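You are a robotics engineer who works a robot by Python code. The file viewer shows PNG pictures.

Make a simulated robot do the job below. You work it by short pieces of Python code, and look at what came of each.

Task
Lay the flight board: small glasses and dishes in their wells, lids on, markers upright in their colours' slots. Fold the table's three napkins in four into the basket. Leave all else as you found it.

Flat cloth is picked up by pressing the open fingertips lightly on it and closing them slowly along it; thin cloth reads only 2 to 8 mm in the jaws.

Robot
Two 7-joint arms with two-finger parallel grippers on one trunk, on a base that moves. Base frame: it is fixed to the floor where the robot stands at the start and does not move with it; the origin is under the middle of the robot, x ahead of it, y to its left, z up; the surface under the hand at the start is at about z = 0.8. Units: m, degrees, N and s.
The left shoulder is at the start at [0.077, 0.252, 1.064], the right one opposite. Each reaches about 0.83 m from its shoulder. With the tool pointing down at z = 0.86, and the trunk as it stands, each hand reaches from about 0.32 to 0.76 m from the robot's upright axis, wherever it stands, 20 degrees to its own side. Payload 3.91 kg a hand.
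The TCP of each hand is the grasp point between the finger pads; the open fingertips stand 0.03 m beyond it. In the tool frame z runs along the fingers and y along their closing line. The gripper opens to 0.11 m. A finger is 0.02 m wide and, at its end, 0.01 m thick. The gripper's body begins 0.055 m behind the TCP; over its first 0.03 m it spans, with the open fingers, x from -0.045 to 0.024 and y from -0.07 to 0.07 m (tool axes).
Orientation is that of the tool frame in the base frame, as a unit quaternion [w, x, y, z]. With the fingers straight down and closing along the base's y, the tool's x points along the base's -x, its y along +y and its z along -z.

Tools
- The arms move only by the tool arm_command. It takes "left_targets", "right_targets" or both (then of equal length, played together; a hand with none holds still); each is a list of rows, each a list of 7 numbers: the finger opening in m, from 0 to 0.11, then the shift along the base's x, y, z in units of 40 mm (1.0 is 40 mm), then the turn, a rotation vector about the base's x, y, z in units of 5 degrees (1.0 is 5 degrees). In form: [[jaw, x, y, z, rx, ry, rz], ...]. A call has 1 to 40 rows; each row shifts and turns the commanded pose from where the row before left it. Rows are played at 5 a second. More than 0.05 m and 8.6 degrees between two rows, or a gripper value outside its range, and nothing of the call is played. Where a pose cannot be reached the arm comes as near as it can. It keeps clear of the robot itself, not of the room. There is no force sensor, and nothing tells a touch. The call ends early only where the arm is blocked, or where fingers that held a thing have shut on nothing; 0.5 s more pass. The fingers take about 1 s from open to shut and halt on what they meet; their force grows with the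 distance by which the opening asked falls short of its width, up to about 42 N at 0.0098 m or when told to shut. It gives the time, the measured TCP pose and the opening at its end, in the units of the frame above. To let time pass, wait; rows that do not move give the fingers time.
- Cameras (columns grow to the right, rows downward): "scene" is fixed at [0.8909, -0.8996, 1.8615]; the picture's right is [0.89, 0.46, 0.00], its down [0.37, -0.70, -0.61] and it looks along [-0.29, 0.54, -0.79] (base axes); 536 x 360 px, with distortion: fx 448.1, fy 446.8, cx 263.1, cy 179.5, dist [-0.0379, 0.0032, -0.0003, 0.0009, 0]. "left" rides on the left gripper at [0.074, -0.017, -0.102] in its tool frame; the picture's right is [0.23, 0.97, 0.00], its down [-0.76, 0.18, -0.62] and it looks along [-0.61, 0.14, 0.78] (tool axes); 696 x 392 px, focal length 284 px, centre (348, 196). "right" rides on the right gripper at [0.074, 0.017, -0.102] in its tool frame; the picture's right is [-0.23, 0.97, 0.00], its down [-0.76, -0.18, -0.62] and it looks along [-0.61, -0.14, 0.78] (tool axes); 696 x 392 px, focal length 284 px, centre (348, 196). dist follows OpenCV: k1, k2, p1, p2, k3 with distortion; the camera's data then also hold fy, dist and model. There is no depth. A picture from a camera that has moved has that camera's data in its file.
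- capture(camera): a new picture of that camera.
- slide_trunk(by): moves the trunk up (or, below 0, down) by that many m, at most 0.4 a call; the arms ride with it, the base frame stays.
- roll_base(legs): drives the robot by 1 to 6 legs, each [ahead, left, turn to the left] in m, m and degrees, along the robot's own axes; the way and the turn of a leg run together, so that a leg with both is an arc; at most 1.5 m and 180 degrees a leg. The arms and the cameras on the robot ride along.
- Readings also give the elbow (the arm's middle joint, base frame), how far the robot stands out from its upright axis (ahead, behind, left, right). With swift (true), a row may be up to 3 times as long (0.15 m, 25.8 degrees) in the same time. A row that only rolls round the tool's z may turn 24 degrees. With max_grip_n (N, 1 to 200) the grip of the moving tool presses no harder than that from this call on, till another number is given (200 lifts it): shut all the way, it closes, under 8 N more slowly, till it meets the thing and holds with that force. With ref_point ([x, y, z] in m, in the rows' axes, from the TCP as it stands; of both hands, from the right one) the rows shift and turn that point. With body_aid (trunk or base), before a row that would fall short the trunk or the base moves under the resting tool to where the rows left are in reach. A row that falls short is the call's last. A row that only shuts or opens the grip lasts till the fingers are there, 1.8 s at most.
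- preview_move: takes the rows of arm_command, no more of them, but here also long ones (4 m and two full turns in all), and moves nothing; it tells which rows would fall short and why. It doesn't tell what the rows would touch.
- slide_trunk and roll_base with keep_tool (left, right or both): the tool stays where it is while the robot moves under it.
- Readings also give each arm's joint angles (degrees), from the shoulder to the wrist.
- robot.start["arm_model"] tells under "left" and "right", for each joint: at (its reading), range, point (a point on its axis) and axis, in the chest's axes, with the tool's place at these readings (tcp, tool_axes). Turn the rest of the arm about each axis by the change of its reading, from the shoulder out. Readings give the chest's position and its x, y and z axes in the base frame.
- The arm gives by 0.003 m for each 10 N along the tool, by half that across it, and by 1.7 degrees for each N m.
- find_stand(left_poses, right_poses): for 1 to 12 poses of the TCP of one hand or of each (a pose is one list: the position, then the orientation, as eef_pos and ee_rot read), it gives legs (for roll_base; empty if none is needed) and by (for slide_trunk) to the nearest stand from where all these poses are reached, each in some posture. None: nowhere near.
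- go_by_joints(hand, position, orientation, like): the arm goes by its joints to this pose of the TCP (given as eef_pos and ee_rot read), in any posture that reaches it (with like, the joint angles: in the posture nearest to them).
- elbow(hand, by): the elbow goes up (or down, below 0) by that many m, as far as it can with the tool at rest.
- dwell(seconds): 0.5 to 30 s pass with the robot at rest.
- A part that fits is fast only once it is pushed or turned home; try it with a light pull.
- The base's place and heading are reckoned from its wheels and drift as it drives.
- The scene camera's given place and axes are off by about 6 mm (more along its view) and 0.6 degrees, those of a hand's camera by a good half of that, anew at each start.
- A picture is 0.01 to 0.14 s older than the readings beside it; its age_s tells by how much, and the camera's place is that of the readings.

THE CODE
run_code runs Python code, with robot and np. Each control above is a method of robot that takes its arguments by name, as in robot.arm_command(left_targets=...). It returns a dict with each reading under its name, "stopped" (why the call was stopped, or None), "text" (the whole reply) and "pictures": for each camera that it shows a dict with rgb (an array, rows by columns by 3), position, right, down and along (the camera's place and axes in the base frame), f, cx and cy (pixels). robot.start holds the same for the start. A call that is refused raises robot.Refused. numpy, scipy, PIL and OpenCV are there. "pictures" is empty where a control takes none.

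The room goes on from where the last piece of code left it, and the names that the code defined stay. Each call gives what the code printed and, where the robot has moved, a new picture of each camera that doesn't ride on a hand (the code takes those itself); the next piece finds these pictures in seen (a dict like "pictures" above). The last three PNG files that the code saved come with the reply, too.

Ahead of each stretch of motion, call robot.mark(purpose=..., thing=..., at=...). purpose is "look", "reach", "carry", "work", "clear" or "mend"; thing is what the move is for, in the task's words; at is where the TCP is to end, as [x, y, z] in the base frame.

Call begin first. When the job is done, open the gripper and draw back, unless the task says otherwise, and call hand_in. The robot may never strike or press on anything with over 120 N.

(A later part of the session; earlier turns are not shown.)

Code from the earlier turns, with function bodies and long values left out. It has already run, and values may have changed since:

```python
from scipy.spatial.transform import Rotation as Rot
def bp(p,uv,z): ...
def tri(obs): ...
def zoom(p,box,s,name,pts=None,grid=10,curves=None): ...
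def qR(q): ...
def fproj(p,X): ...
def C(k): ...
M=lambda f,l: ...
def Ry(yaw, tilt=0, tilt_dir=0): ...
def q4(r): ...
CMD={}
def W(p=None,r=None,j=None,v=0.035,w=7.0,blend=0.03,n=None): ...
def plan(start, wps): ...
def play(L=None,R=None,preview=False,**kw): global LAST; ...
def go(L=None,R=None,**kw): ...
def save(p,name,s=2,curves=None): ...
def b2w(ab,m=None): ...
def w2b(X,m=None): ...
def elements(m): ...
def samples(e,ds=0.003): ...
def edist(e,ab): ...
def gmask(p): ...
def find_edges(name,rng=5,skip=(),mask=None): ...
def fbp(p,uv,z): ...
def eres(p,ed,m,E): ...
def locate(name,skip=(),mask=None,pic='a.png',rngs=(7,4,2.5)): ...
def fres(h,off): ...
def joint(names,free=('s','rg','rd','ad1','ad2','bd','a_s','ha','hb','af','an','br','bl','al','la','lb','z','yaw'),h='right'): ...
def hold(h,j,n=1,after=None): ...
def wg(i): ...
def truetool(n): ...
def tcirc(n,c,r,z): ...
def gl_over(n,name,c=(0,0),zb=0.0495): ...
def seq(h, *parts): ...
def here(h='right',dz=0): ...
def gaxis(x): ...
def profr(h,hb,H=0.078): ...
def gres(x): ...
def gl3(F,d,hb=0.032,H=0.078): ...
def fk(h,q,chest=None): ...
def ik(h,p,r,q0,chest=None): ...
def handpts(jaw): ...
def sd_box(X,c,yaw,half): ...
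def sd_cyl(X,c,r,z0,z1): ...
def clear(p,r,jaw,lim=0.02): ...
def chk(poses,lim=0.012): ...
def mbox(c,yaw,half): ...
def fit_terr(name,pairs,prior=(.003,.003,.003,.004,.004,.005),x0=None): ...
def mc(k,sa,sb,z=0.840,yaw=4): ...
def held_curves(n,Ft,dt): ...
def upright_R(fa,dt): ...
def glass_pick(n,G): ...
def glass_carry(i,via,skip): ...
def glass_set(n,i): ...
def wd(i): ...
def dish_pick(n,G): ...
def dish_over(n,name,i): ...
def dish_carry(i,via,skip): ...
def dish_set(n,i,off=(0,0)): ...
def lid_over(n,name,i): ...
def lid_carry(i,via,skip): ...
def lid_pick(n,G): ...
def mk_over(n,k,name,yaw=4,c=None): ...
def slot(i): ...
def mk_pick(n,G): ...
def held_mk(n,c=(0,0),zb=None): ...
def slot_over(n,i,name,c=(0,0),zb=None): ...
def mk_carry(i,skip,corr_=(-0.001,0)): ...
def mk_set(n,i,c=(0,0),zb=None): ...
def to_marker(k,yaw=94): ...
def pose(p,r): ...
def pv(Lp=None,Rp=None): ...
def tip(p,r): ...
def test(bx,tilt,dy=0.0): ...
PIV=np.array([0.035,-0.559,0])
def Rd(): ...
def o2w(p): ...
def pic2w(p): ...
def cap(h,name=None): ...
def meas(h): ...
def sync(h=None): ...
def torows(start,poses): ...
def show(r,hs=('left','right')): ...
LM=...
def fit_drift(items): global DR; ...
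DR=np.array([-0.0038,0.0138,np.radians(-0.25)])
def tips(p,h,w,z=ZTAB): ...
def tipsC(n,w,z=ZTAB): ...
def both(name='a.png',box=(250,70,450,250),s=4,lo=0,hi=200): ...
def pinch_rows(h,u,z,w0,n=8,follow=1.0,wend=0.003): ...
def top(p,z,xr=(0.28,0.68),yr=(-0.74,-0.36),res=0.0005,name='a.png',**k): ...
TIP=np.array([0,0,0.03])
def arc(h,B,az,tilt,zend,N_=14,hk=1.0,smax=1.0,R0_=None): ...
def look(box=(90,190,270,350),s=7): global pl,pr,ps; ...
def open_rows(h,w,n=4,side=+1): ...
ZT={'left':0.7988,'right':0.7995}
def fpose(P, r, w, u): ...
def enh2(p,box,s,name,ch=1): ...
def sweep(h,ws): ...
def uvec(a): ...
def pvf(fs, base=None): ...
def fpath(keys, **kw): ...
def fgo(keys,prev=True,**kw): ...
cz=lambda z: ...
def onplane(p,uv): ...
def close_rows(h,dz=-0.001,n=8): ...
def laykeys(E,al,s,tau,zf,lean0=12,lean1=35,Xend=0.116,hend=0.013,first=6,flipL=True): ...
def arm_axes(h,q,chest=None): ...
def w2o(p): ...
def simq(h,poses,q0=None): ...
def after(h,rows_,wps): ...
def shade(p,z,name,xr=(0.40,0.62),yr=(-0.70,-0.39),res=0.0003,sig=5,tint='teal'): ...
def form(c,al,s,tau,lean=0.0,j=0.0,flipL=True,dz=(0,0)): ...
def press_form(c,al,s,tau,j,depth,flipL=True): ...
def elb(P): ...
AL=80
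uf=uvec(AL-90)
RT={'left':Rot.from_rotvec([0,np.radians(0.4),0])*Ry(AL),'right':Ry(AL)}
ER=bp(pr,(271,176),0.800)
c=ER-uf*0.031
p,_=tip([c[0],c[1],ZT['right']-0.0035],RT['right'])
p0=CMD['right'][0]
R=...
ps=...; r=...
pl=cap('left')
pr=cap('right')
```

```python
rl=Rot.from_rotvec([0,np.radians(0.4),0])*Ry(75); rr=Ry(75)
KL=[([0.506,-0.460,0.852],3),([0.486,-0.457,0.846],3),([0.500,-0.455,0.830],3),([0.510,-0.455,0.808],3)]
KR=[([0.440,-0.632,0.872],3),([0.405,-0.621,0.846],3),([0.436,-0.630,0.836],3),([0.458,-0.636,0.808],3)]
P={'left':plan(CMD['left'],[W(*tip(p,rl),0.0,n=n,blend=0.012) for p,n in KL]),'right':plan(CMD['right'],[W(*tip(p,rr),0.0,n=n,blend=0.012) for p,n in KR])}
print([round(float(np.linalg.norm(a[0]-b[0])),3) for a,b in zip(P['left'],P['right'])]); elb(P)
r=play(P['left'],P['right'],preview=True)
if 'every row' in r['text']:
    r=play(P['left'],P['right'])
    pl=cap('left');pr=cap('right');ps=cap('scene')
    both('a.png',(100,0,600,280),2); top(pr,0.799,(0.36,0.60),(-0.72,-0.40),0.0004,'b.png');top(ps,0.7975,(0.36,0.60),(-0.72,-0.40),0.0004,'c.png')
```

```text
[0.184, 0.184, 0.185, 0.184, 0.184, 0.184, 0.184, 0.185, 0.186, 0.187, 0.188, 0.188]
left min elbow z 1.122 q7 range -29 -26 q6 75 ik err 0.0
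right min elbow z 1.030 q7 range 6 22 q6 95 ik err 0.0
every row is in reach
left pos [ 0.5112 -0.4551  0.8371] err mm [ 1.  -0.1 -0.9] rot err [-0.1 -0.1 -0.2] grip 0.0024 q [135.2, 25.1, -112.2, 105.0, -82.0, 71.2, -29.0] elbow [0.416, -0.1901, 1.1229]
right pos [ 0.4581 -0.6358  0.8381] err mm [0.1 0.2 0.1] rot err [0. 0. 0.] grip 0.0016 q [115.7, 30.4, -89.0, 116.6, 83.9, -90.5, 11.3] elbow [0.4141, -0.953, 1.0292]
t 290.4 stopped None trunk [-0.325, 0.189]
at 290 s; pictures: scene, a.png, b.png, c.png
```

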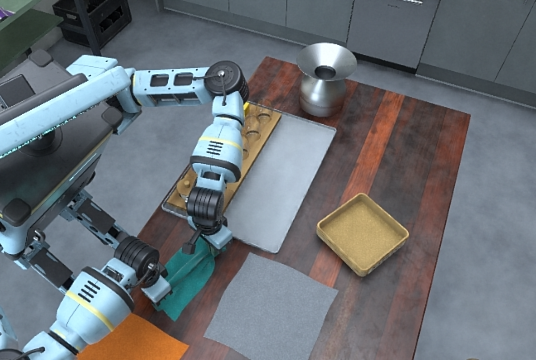

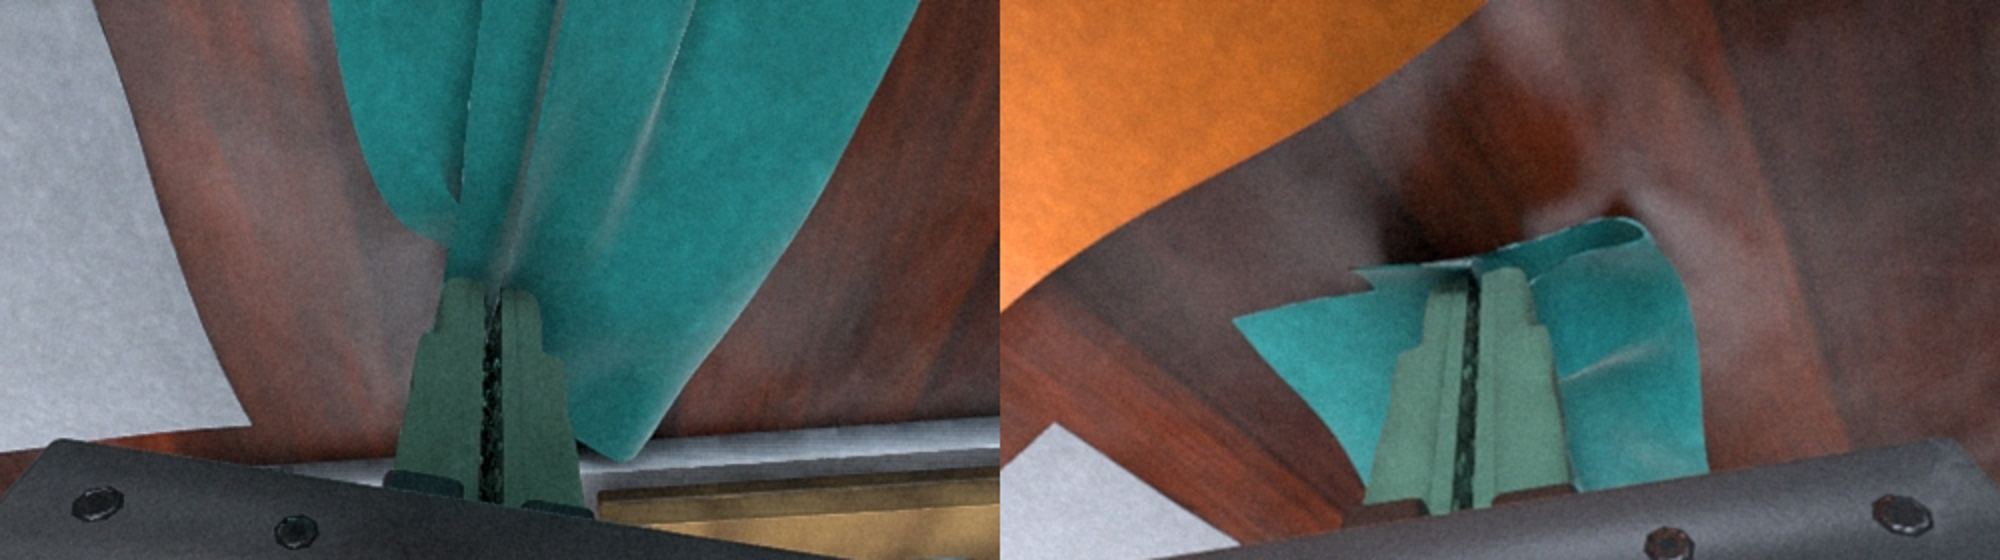

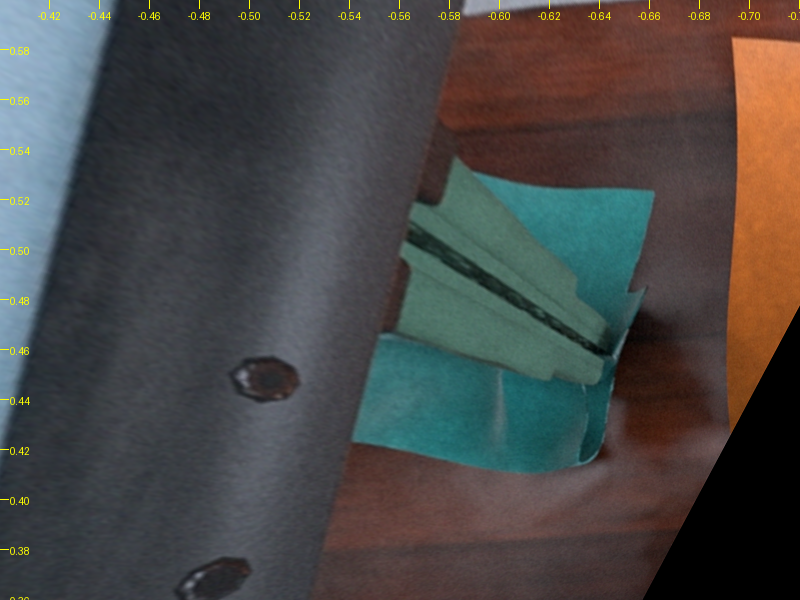

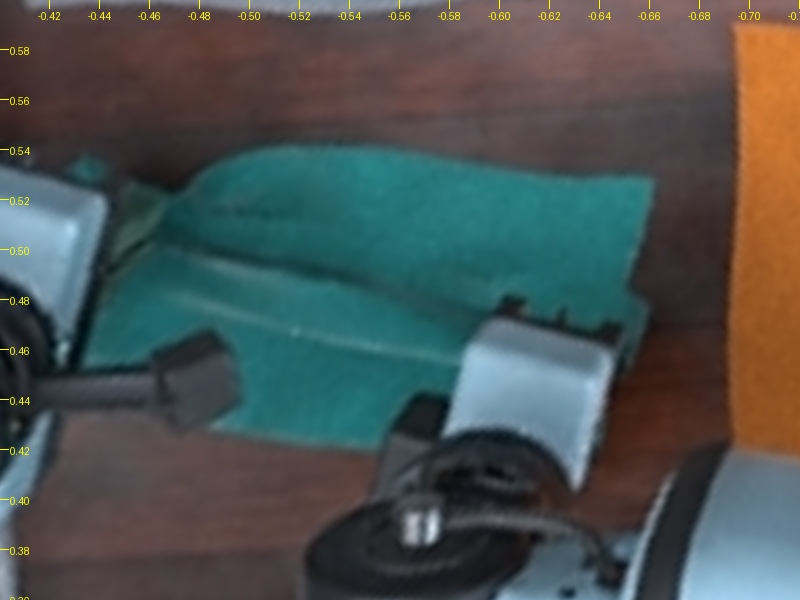

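```python
uf=uvec(-15)
P={}
for h,back in (('left',0.0),('right',0.004)):
    p0,r0,_=CMD[h]; p1=p0-uf*back; p1[2]=ZT[h]+0.03-0.0012
    rows_=plan(CMD[h],[W(p1,n=3)])
    rows_+=[(p1+uf*(w-0.002)/2,r0,w) for w in np.linspace(0.008,0.040,6)]
    P[h]=rows_
P['left']=after('left',P['left'],[W(P['left'][-1][0]+[0,0,0.03],None,0.04,n=2,blend=0.012),W([0.565,-0.462,0.915],Ry(135),0.044,n=8)])
P['right']=after('right',P['right'],[W(P['right'][-1][0]+[0,0,0.03],None,0.04,n=2,blend=0.012),W([0.43,-0.635,0.915],Ry(25),0.044,n=8)])
elb(P)
r=play(P['left'],P['right'],preview=True)
if 'every row' in r['text']:
    r=play(P['left'],P['right'])
    pl=cap('left');pr=cap('right');ps=cap('scene')
    top(pl,0.799,(0.36,0.62),(-0.72,-0.38),0.0004,'a.png'); top(pr,0.799,(0.36,0.62),(-0.72,-0.38),0.0004,'b.png');top(ps,0.7975,(0.36,0.62),(-0.72,-0.38),0.0004,'c.png')
```

```text
left min elbow z 1.114 q7 range -32 20 q6 76 ik err 0.0
right min elbow z 1.023 q7 range 8 67 q6 96 ik err 0.0
every row is in reach
left pos [ 0.566  -0.4615  0.914 ] err mm [ 1.   0.5 -1. ] rot err [0.  0.1 0.1] grip 0.0432 q [143.3, 20.5, -111.9, 91.2, -70.0, 76.3, 19.4] elbow [0.413, -0.2152, 1.1671]
right pos [ 0.4302 -0.6344  0.9156] err mm [0.2 0.6 0.6] rot err [-0.2  0.1 -0.1] grip 0.0436 q [124.0, 30.3, -83.7, 121.8, 95.1, -95.5, 67.0] elbow [0.4161, -0.952, 1.0749]
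t 294.7 stopped None trunk [-0.325, 0.189]
at 295 s; pictures: scene, a.png, b.png, c.png
```

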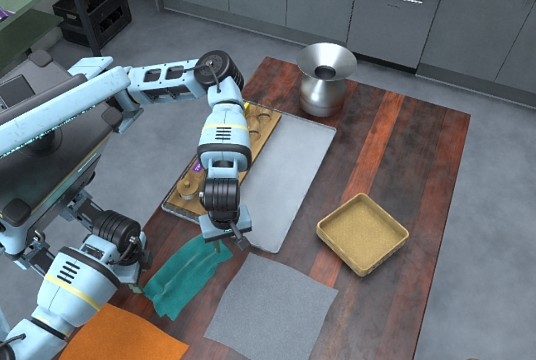

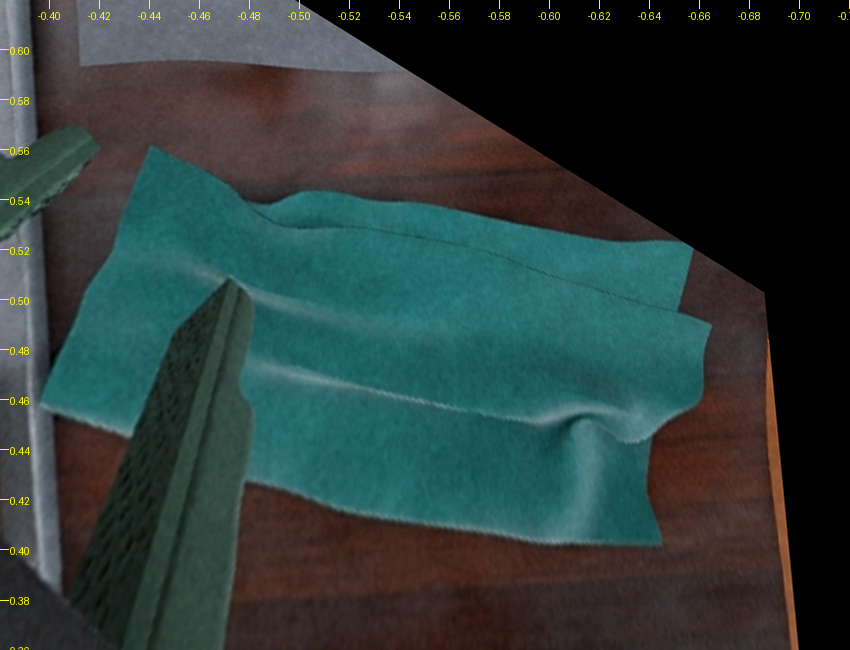

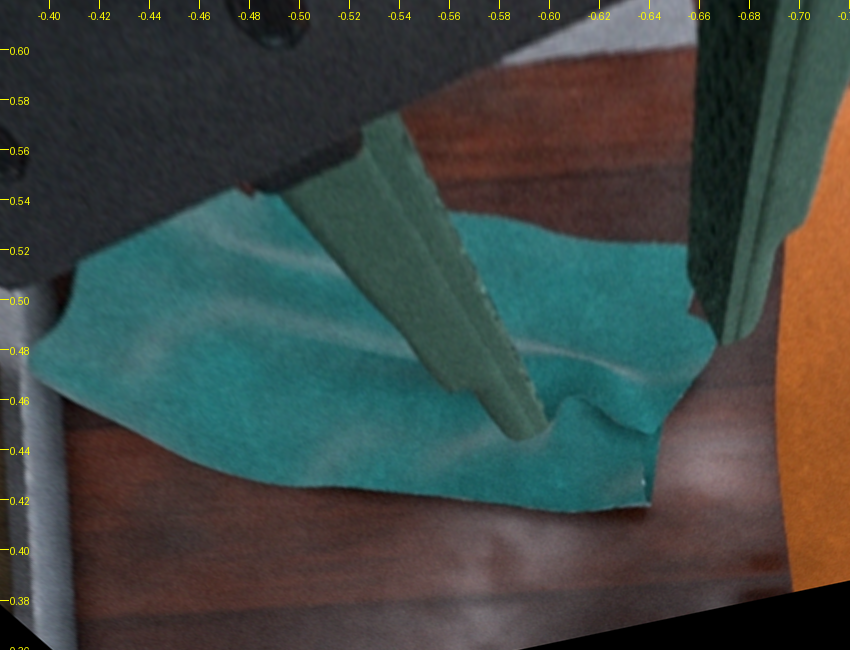

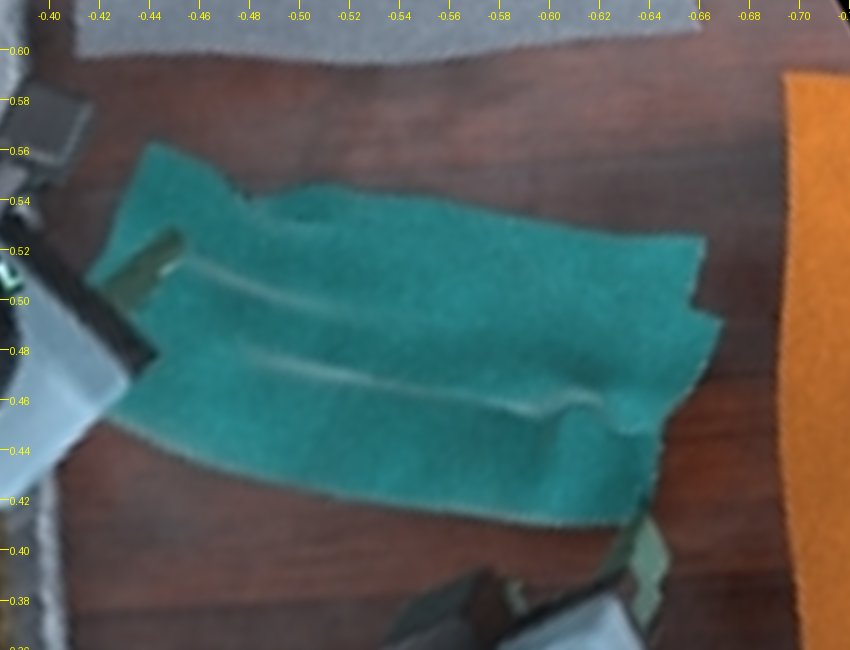

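```python
Nn=np.array([0.4365,-0.525,0]); Ff=np.array([0.5262,-0.5425,0])
CT=(Nn+Ff)/2; SS=float(np.linalg.norm(Ff-Nn)); ALT=float(np.degrees(np.arctan2(*(Ff-Nn)[1::-1]))); TAU=(6,5); print(CT,SS,ALT)
fp=press_form(CT,ALT,SS,TAU,0.044,0.003)
P={}
for h,sg in (('left',1),('right',-1)):
    p,r_,j=fp[h]
    P[h]=plan(CMD[h],[W(p+sg*uvec(ALT)*0.006+sg*uvec(ALT+90)*0.008+[0,0,0.045],r_,j,n=6,blend=0.02),W(p+[0,0,0.010],n=3,blend=0.004),W(p,n=3)])
    chk(P[h])
elb(P)
r=play(P['left'],P['right'],preview=True)
robot.mark(purpose='reach',thing='teal napkin, middle line for second fold',at=[float(x) for x in fp['left'][0]])
if 'every row' in r['text']:
    r=play(P['left'],P['right']); look()
```

```text
[ 0.4814 -0.5337  0.    ] 0.09139113742590142 -11.039439387189098
clearances mm {}
clearances mm {}
left min elbow z 1.131 q7 range 26 59 q6 76 ik err 0.0
right min elbow z 1.033 q7 range 75 112 q6 94 ik err 0.0
every row is in reach
left pos [ 0.5308 -0.543   0.8288] err mm [1.5 0.1 2.1] rot err [ 0.1 -0.1 -0.2] grip 0.0432 q [136.5, 6.1, -117.3, 85.2, -66.8, 69.6, 58.5] elbow [0.4359, -0.2972, 1.131]
right pos [ 0.4336 -0.5239  0.8295] err mm [-0.3  0.6  2.2] rot err [0.  0.2 0.1] grip 0.0436 q [117.8, 10.4, -93.4, 109.5, 80.0, -89.2, 110.6] elbow [0.445, -0.8401, 1.0351]
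t 297.4 stopped None trunk [-0.325, 0.189]
at 297 s; pictures: scene, a.png, b.png, c.png
```

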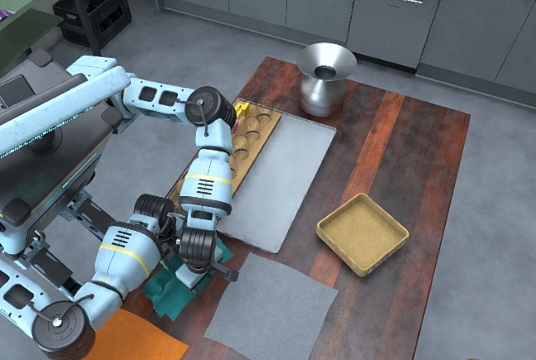

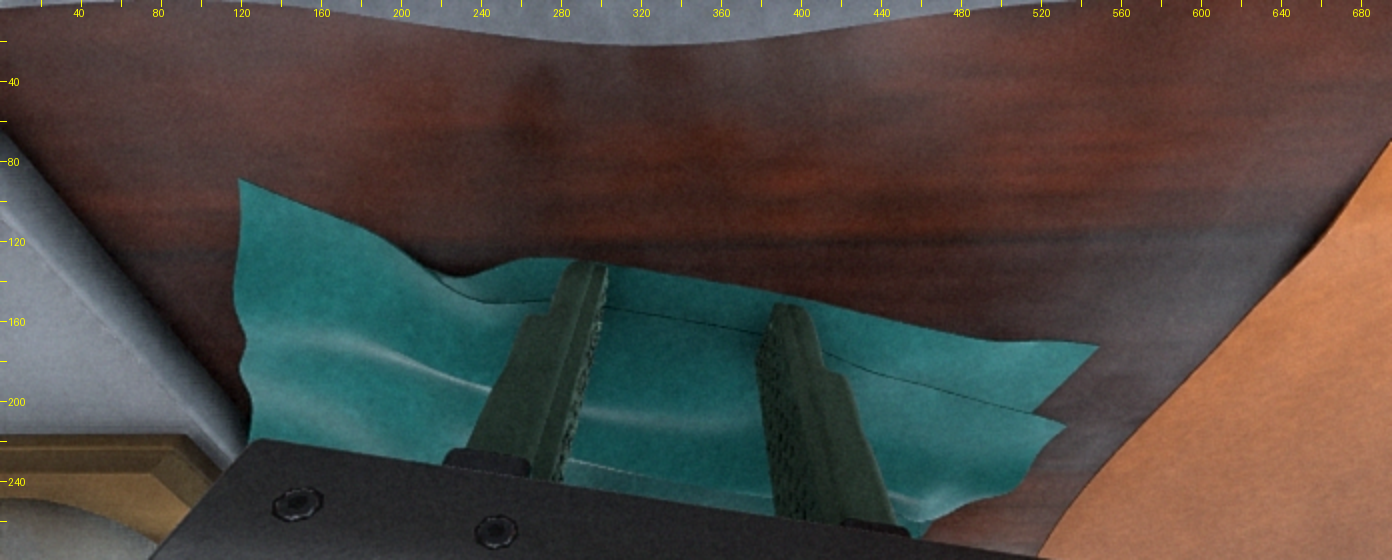

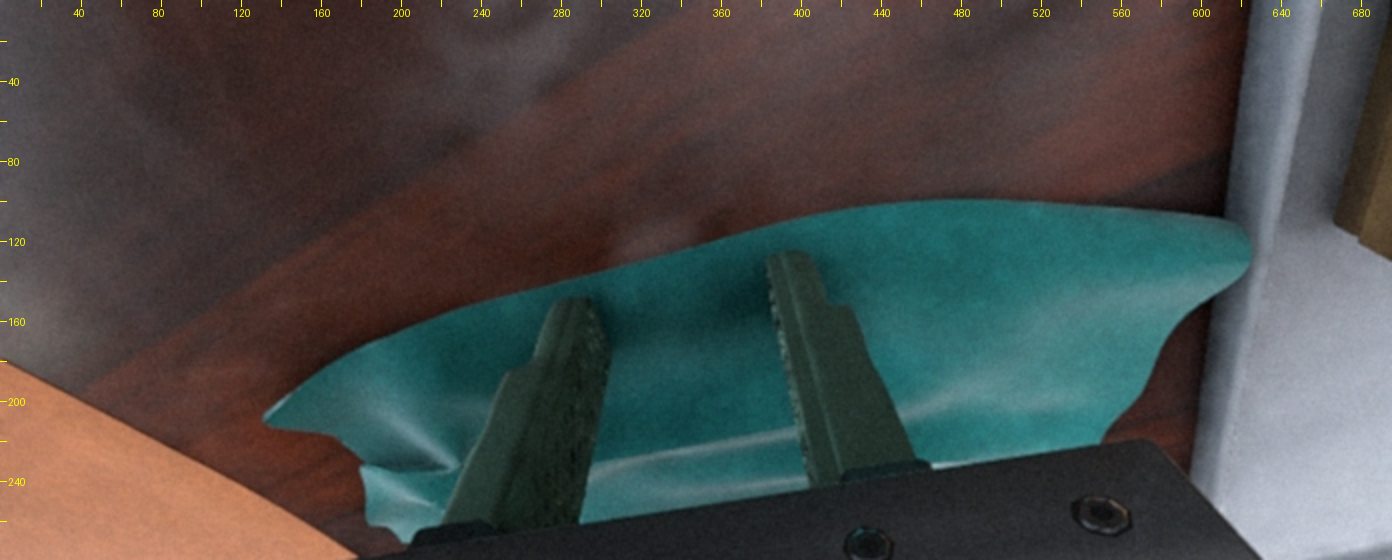

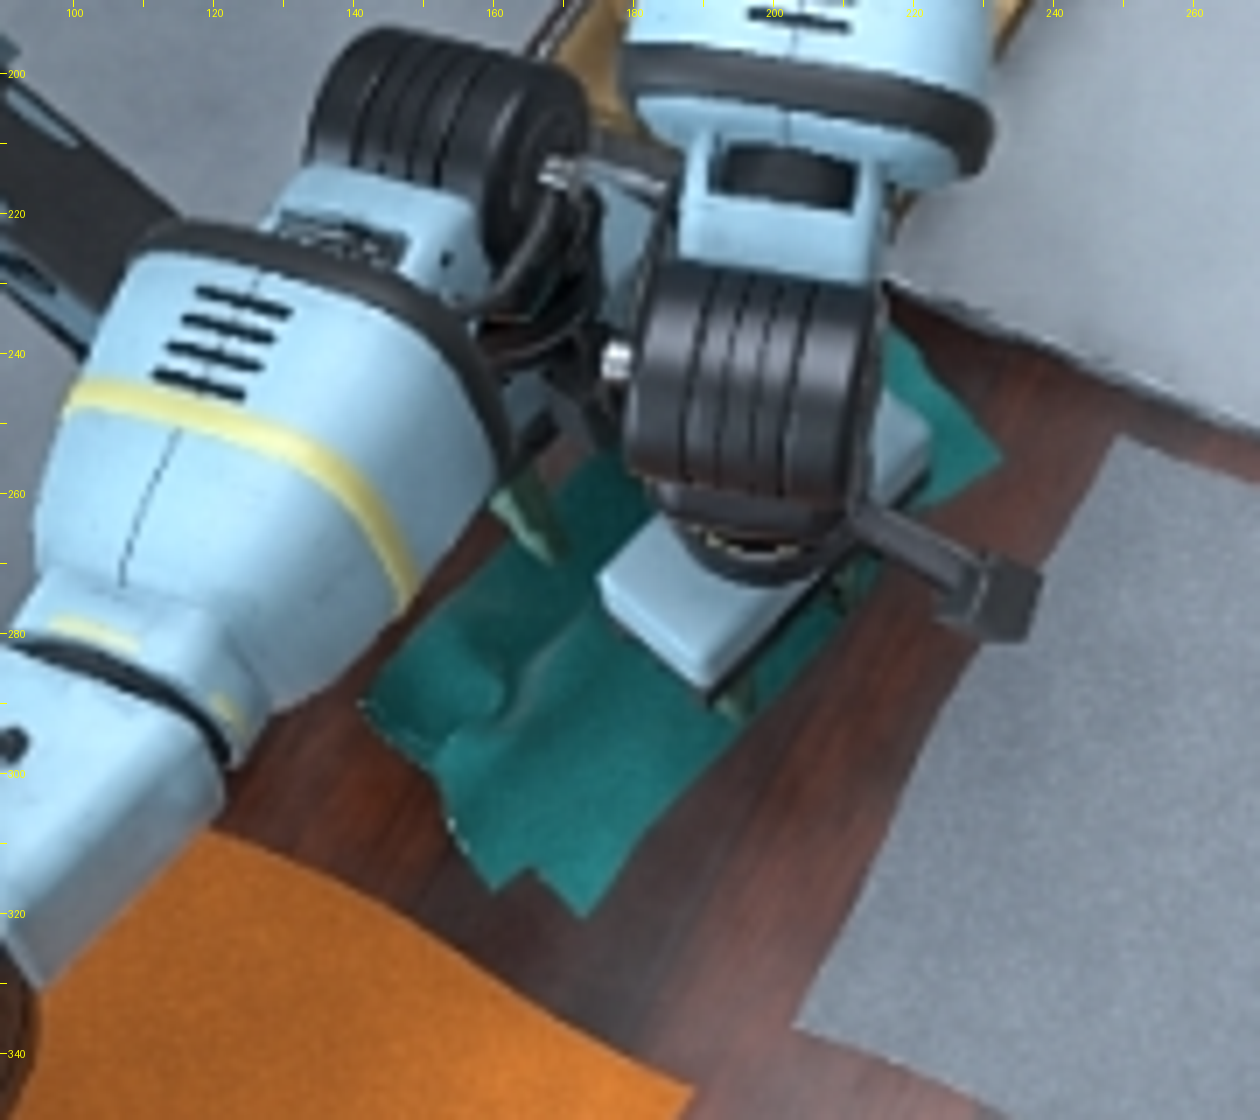

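```python
p0,r0,j0=CMD['left']; d_=uvec(ALT)
L=[(p0+[0,0,0.005],r0,j0),(p0+[0,0,0.005]-d_*0.0035,r0,j0),(p0-d_*0.0035+[0,0,-0.0005],r0,j0),(p0-d_*0.0035+[0,0,-0.0008],r0,j0)]
r=play(L,None)
pl=cap('left'); zoom(pl,(240,100,460,220),5,'a.png')
CT=CT-d_*0.00175; SS-=0.0035
robot.mark(purpose='work',thing='teal napkin, second fold',at=[float(x) for x in CMD['left'][0]])
n_=uvec(ALT+90)
P={h:pinch_rows(h,n_[:2],CMD[h][0][2]-(0.0005 if h=='right' else 0),0.044,n=10,follow=-1)[:-1] for h in ('left','right')}
r=play(P['left'],P['right'])
pl=cap('left');pr=cap('right'); zoom(pl,(60,60,620,280),2,'b.png'); zoom(pr,(60,60,660,280),2,'c.png')
```

```text
left pos [ 0.5267 -0.5421  0.8287] err mm [0.9 0.4 2.8] rot err [ 0.1 -0.1 -0.2] grip 0.0432 q [136.7, 6.4, -117.2, 86.2, -67.1, 69.4, 59.1] elbow [0.4359, -0.2951, 1.1322]
t 298.3 stopped None trunk [-0.325, 0.189]
left pos [ 0.5232 -0.5609  0.829 ] err mm [1.3 1.6 3.1] rot err [ 0.3 -0.2  0.1] grip 0.0048 q [136.2, 3.5, -116.5, 84.0, -66.6, 70.1, 60.4] elbow [0.4373, -0.3131, 1.13]
right pos [ 0.4307 -0.5429  0.8294] err mm [0.7 1.7 2.6] rot err [0.4 0.1 0.1] grip 0.0064 q [117.6, 13.9, -93.3, 113.2, 79.6, -89.1, 110.8] elbow [0.4419, -0.8612, 1.0341]
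t 305.5 stopped None trunk [-0.325, 0.189]
at 306 s; pictures: scene, a.png, b.png, c.png
```

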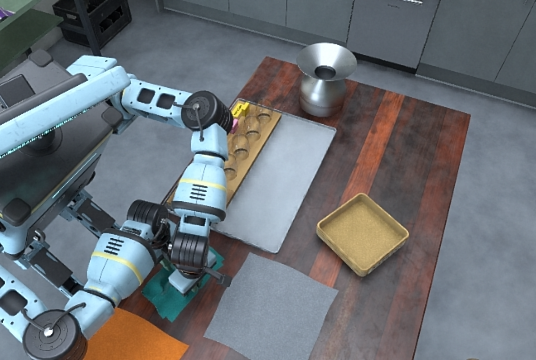

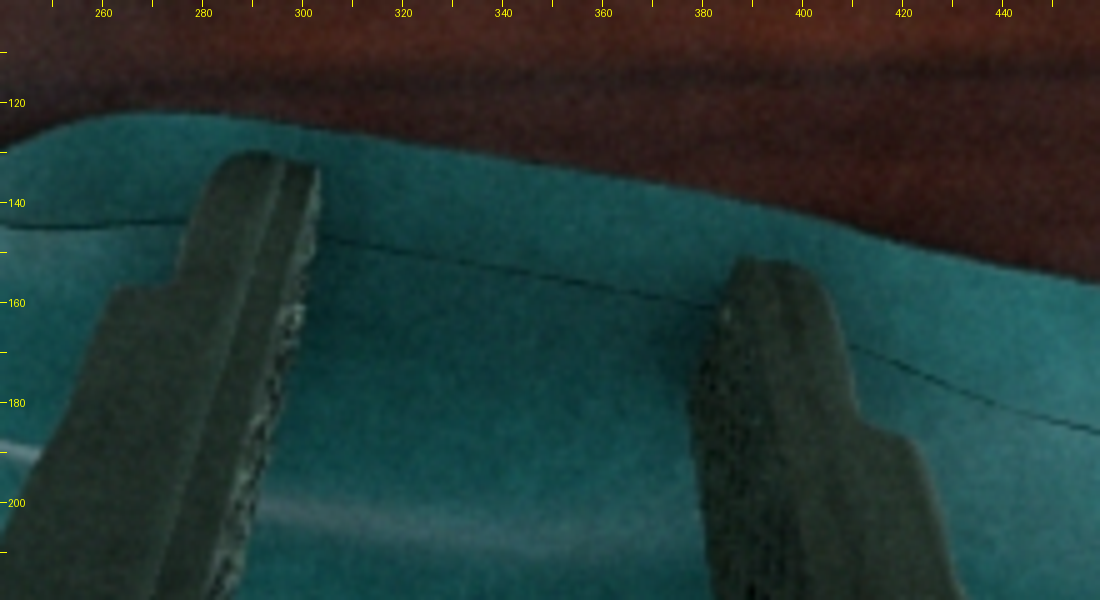

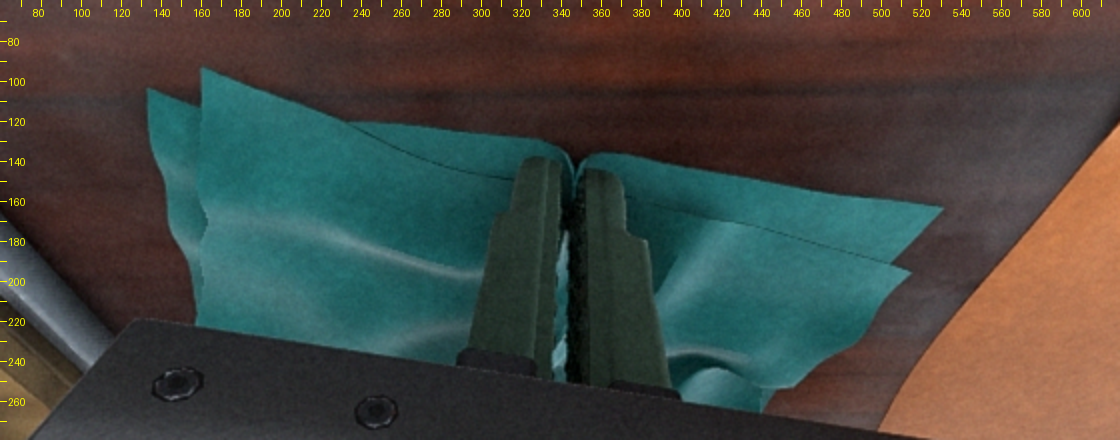

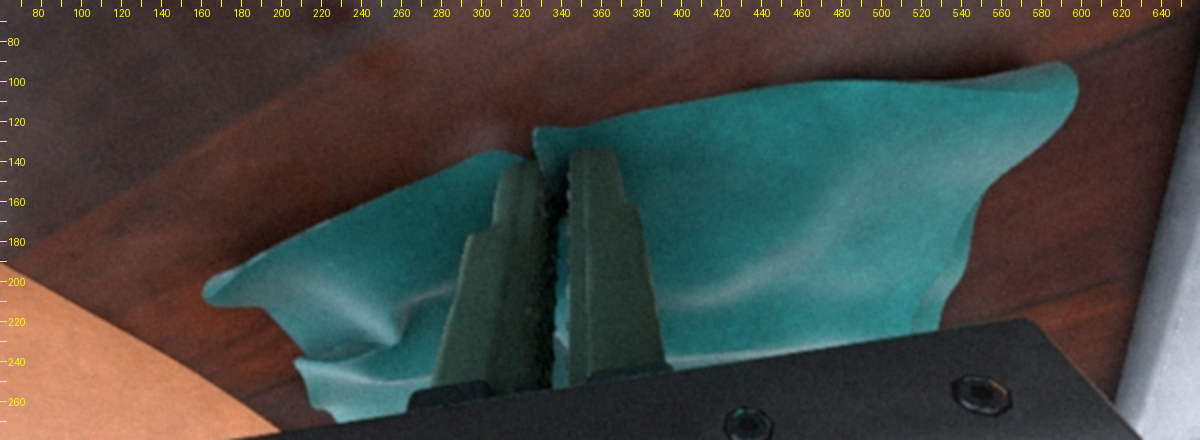

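```python
def cur_form():
    tl=CMD['left'][0]+CMD['left'][1].apply(TIP); tr=CMD['right'][0]+CMD['right'][1].apply(TIP)
    return (tl+tr)/2,float(np.degrees(np.arctan2(*(tl-tr)[1::-1]))),float(np.linalg.norm((tl-tr)[:2]))
c0,al0,SS=cur_form(); print(c0,al0,SS)
r=fgo([(form([c0[0],c0[1],0.82],al0,SS,TAU),2,0.005),(form([c0[0]+0.02,c0[1],0.975],al0+15,SS,TAU),8,0)])
pl=cap('left');pr=cap('right');ps=cap('scene')
both('a.png',(230,0,470,220),3);zoom(ps,(130,210,250,320),9,'c.png')
```

```text
[ 0.4757 -0.5535  0.7965] -11.039439387189143 0.08789113742590139
clearances mm {}
clearances mm {}
every row is in reach
left pos [ 0.5443 -0.5509  1.0047] err mm [ 1.6 -0.7 -0.1] rot err [ 0.2 -0.  -0.1] grip 0.0044 q [150.9, 6.1, -108.7, 76.4, -53.1, 86.0, 66.9] elbow [0.407, -0.2991, 1.2131]
right pos [ 0.4495 -0.5571  1.0053] err mm [ 0.2 -0.4  0.4] rot err [-0.2  0.1  0. ] grip 0.0016 q [134.3, 15.8, -79.3, 107.8, 100.5, -99.7, 89.6] elbow [0.4329, -0.8721, 1.1359]
t 308.0 stopped None trunk [-0.325, 0.189]
at 308 s; pictures: scene, a.png, c.png
```

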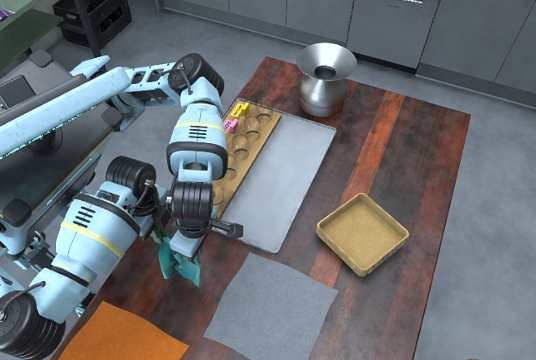

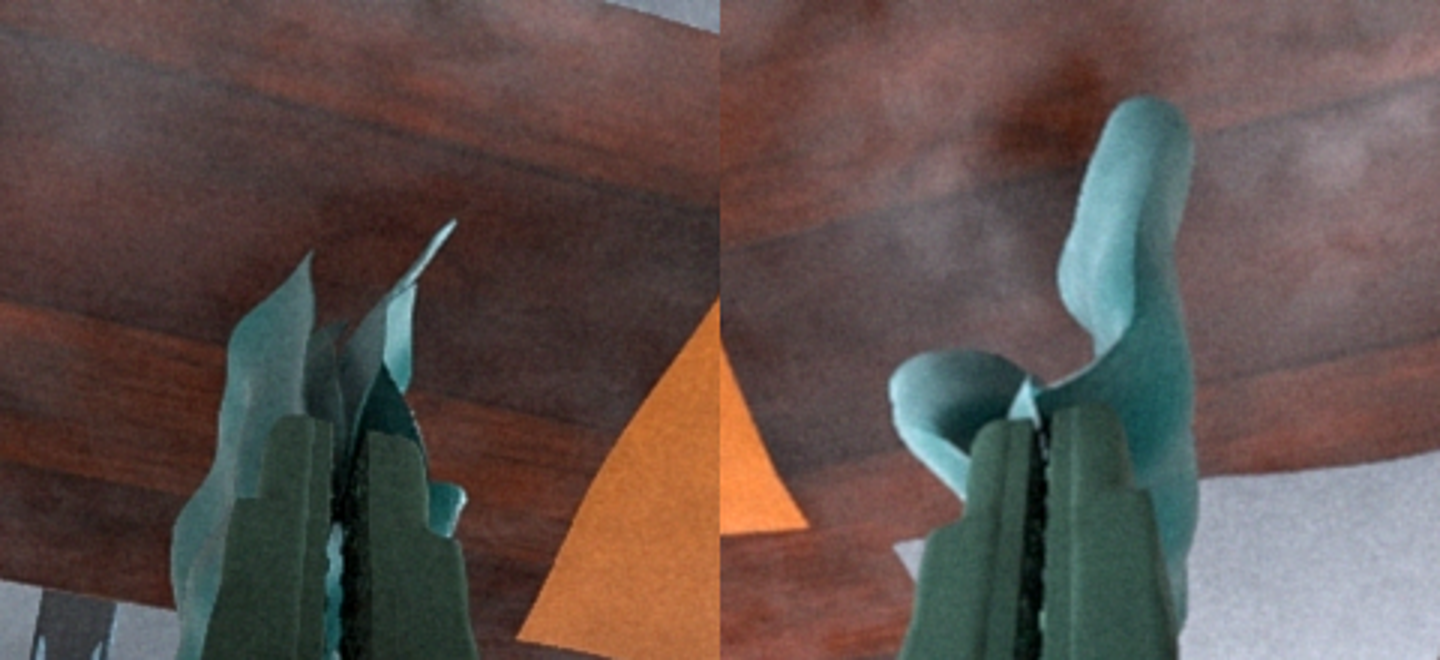

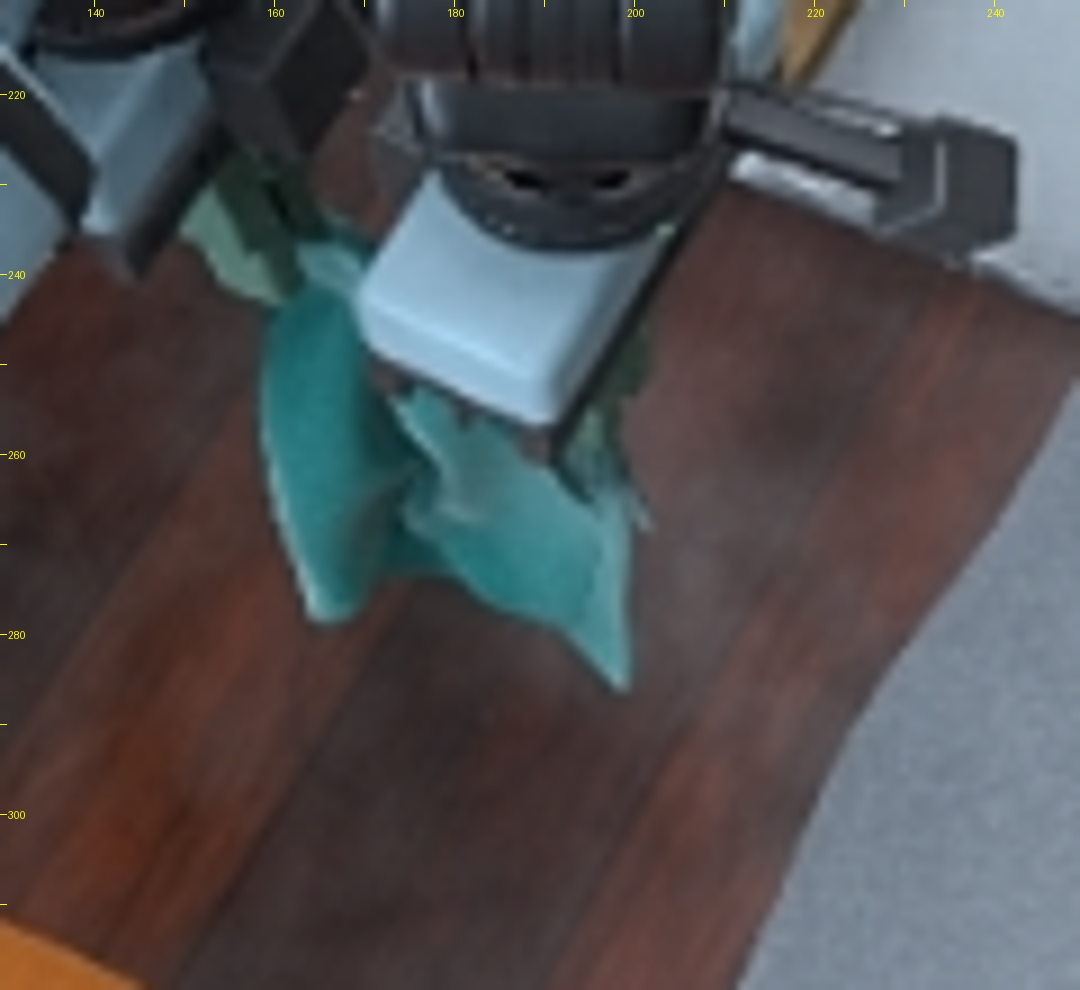

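```python
print(DR,PIV,list(LM))
robot.mark(purpose='carry',thing='teal napkin to the basket',at=[0.81,-0.17,0.845])
r=robot.roll_base(legs=[[0.145,0.262,0]]); LAST=r; print(r['text'])
```

```text
[-0.0038  0.0138 -0.0044] [ 0.035 -0.559  0.   ] ['b_fr', 'b_fl', 'b_nl', 'b_nr', 'teal_a', 'teal_b', 'grey_a']
t: 311.3
left_eef_pos: [0.6957, -0.2923, 1.0046]
left_ee_rot: [0.0, 0.998, 0.036, -0.052]
left_grip_width: 0.0044
left_joint angles: [150.8, 6.1, -108.7, 76.4, -53.2, 86.0, 66.8]
left_elbow: [0.5541, -0.0299, 1.2131]
right_eef_pos: [0.6009, -0.2984, 1.0056]
right_ee_rot: [0.041, -0.037, 0.998, 0.003]
right_grip_width: 0.0016
right_joint angles: [134.2, 15.9, -79.1, 107.7, 100.6, -99.6, 89.6]
right_elbow: [0.5809, -0.603, 1.1349]
trunk travel left (down, up): [-0.325, 0.19]
robot x, y, heading: [0.1758, -0.2893, 0.9]
stands out: [0.63, 0.31, 0.33, 0.37]
chest position: [0.2419, -0.2907, 1.0726]
chest axes: [[0.8455, 0.0065, -0.534], [-0.0079, 1.0, -0.0003], [0.534, 0.0044, 0.8455]]
at 311 s; pictures: scene
```

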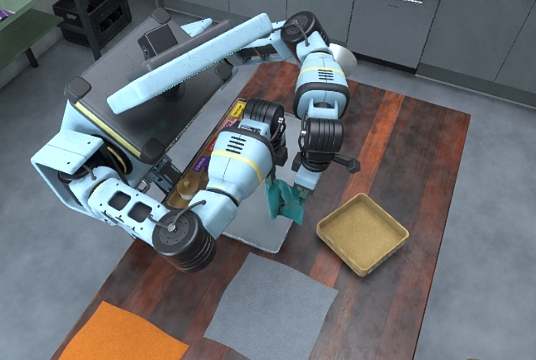

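```python
DR=np.array([-0.006,0.0075,-0.003]); sync()
pl=cap('left');pr=cap('right');ps=cap('scene')
def marks(p,names):
    return {k:fproj(p,LM[k][None])[0].round(1) for k in names}
print({k:v.round(4) for k,v in LM.items()}); print(marks(pl,LM)); print(marks(pr,LM))
save(pl,'a.png'); save(pr,'b.png'); zoom(ps,(250,170,420,290),7,'c.png')
```

```text
{'b_fr': array([ 0.4781, -0.38  ,  0.8174]), 'b_fl': array([0.4493, 0.0794, 0.8174]), 'b_nl': array([0.2899, 0.0694, 0.8174]), 'b_nr': array([ 0.3187, -0.39  ,  0.8174]), 'teal_a': array([ 0.3218, -0.4274,  0.797 ]), 'teal_b': array([ 0.5739, -0.4183,  0.797 ]), 'grey_a': array([ 0.5955, -0.4085,  0.797 ])}
{'b_fr': array([366.8, 217.6]), 'b_fl': array([ 15.3, 155.1]), 'b_nl': array([ 70.9, 231.6]), 'b_nr': array([343.4, 272. ]), 'teal_a': array([362.8, 265.2]), 'teal_b': array([417.4, 167.3]), 'grey_a': array([418.1, 152.9])}
{'b_fr': array([ 178.6, -116.7]), 'b_fl': array([1134.3, -462.3]), 'b_nl': array([ 6081.7, -7299.6]), 'b_nr': array([-177.3, -948.6]), 'teal_a': array([-173.4, -731.5]), 'teal_b': array([206.8,  43. ]), 'grey_a': array([226.7,  64.8])}
at 313 s; pictures: a.png, b.png, c.png
```

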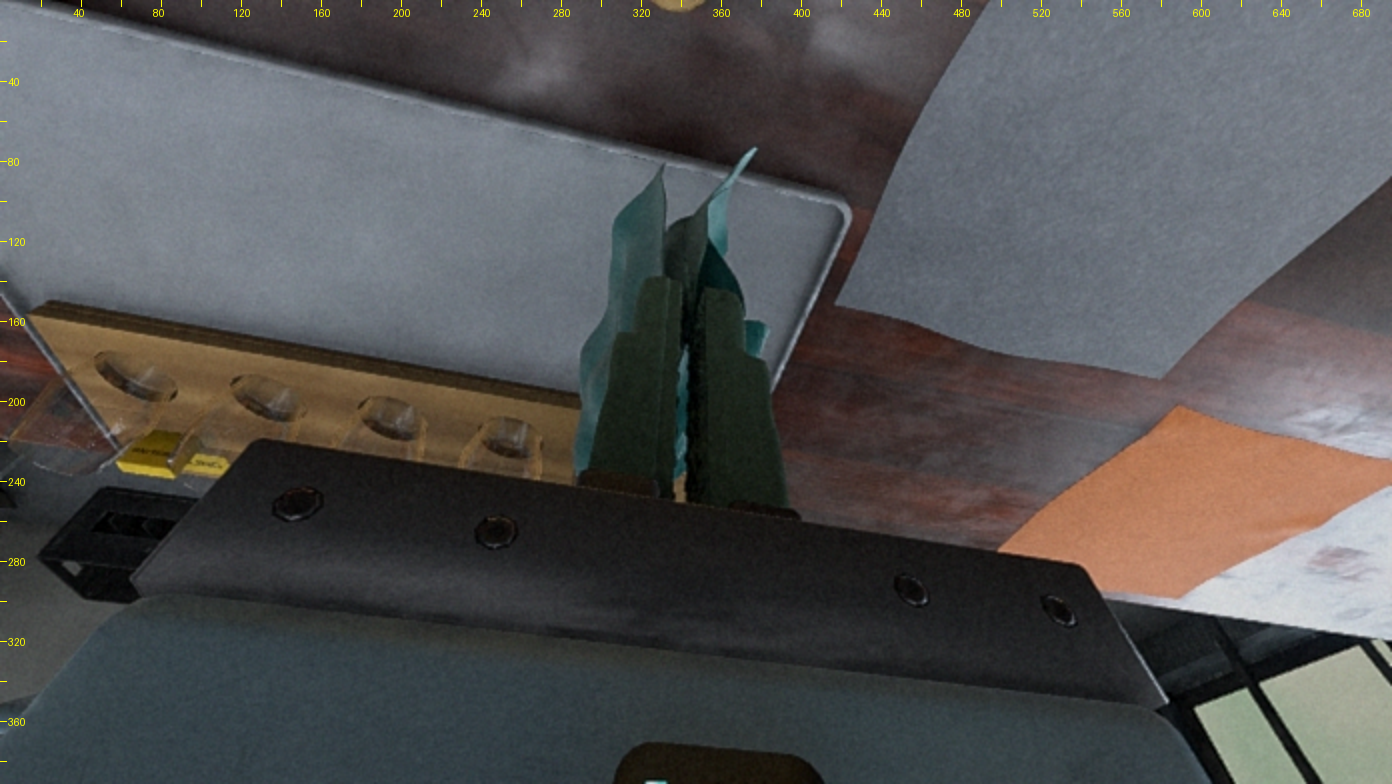

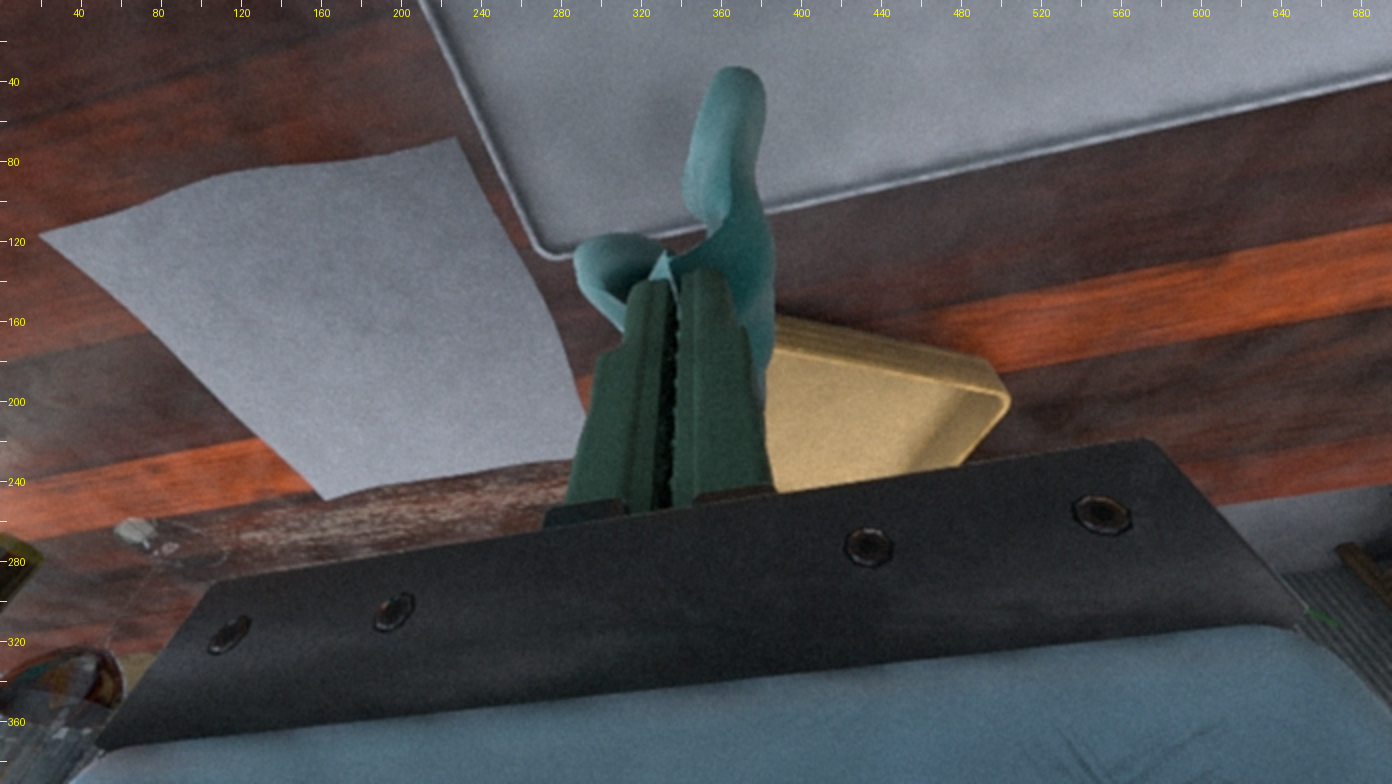

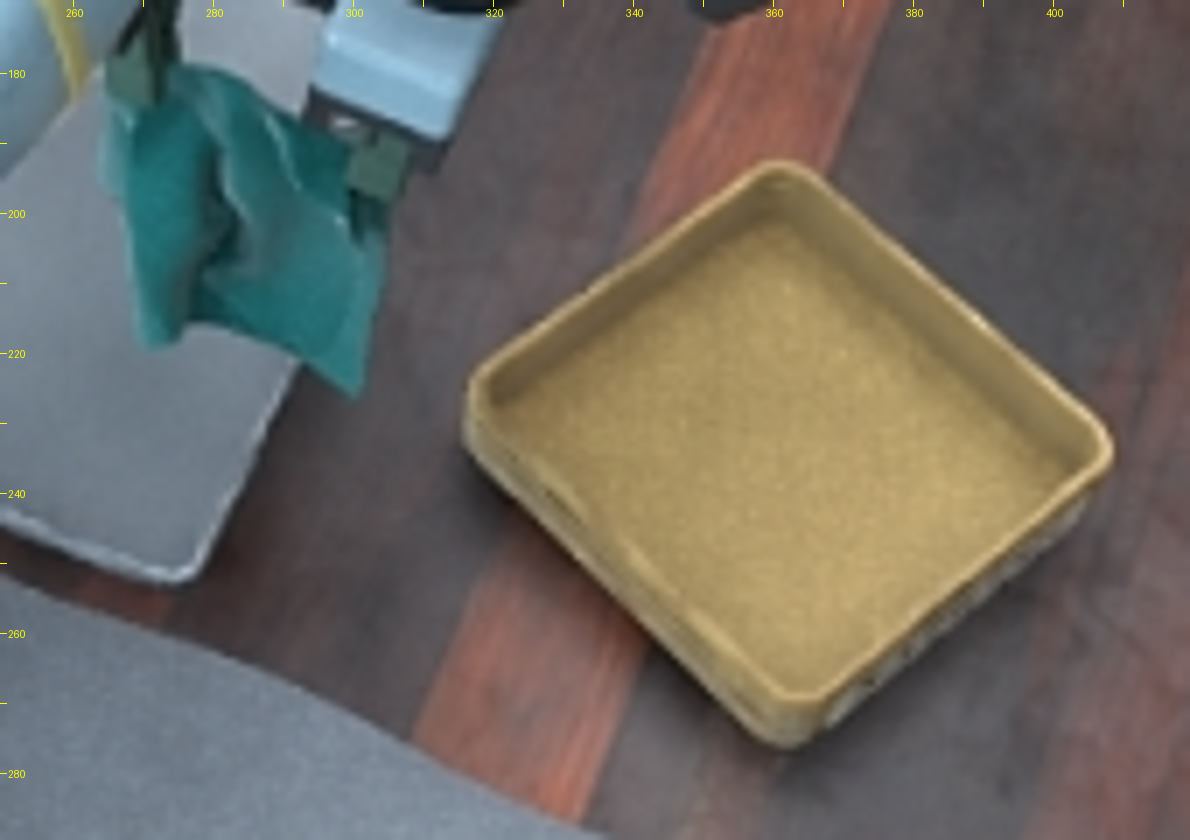

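```python
fit_drift([(pl['name'],'grey_a',(416.5,152)),(pr['name'],'grey_a',(227,67.5)),(pl['name'],'b_fl',(13,156)),(pl['name'],[0.603,-0.660,0.798],(580,188)),(pr['name'],[0.603,-0.660,0.798],(19,116.5))]); sync()
pl=C(pl['name']); pr=C(pr['name'])
print('grey corners R',[bp(pr,u,0.798).round(4).tolist() for u in ((227,67.5),(19,116.5),(162,249))])
print('rim corner',tri([(pr,(502,199)),(ps,(360.5,193))]))
for z in (0.83,0.84,0.85):
    print(z,'scene',[bp(ps,u,z).round(3).tolist()[:2] for u in ((360.5,193),(408,234),(363,269.5),(317,226))],'right',[bp(pr,u,z).round(3).tolist()[:2] for u in ((502,199),(388,172),(480,231))])
print('floor',[bp(ps,u,0.80).round(3).tolist()[:2] for u in ((360,201.5),(402,238),(320,229.5))],'outer bottom',[bp(pr,u,0.797).round(3).tolist()[:2] for u in ((494,180),(390,157))],bp(ps,(362,276.3),0.797))
top(ps,0.838,(0.70,0.98),(-0.37,-0.08),0.0004,'a.png');top(pr,0.838,(0.70,0.98),(-0.37,-0.08),0.0004,'b.png')
```

```text
drift [-9.7578  9.5265] -0.646446870125933 [ 0.6 -1.3  3.4 -0.6  1.5 -0.3  2.8  3.1 -0.  -2. ]
grey corners R [[0.5952, -0.4116, 0.798], [0.605, -0.6622, 0.798], [0.8562, -0.6553, 0.798]]
rim corner (array([ 0.7958, -0.1228,  0.8375]), [array([1.2, 0.5]), array([-0.2,  0.5])])
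0.83 scene [[0.795, -0.115], [0.954, -0.183], [0.884, -0.337], [0.73, -0.273]] right [[0.803, -0.12], [0.731, -0.264], [0.865, -0.139]]
0.84 scene [[0.796, -0.123], [0.954, -0.19], [0.884, -0.343], [0.731, -0.279]] right [[0.792, -0.126], [0.723, -0.265], [0.852, -0.144]]
0.85 scene [[0.797, -0.13], [0.953, -0.197], [0.884, -0.348], [0.733, -0.286]] right [[0.781, -0.132], [0.715, -0.265], [0.839, -0.15]]
floor [[0.802, -0.121], [0.945, -0.182], [0.737, -0.262]] outer bottom [[0.798, -0.118], [0.734, -0.258]] [ 0.8879 -0.3384  0.797 ]
at 313 s; pictures: a.png, b.png
```

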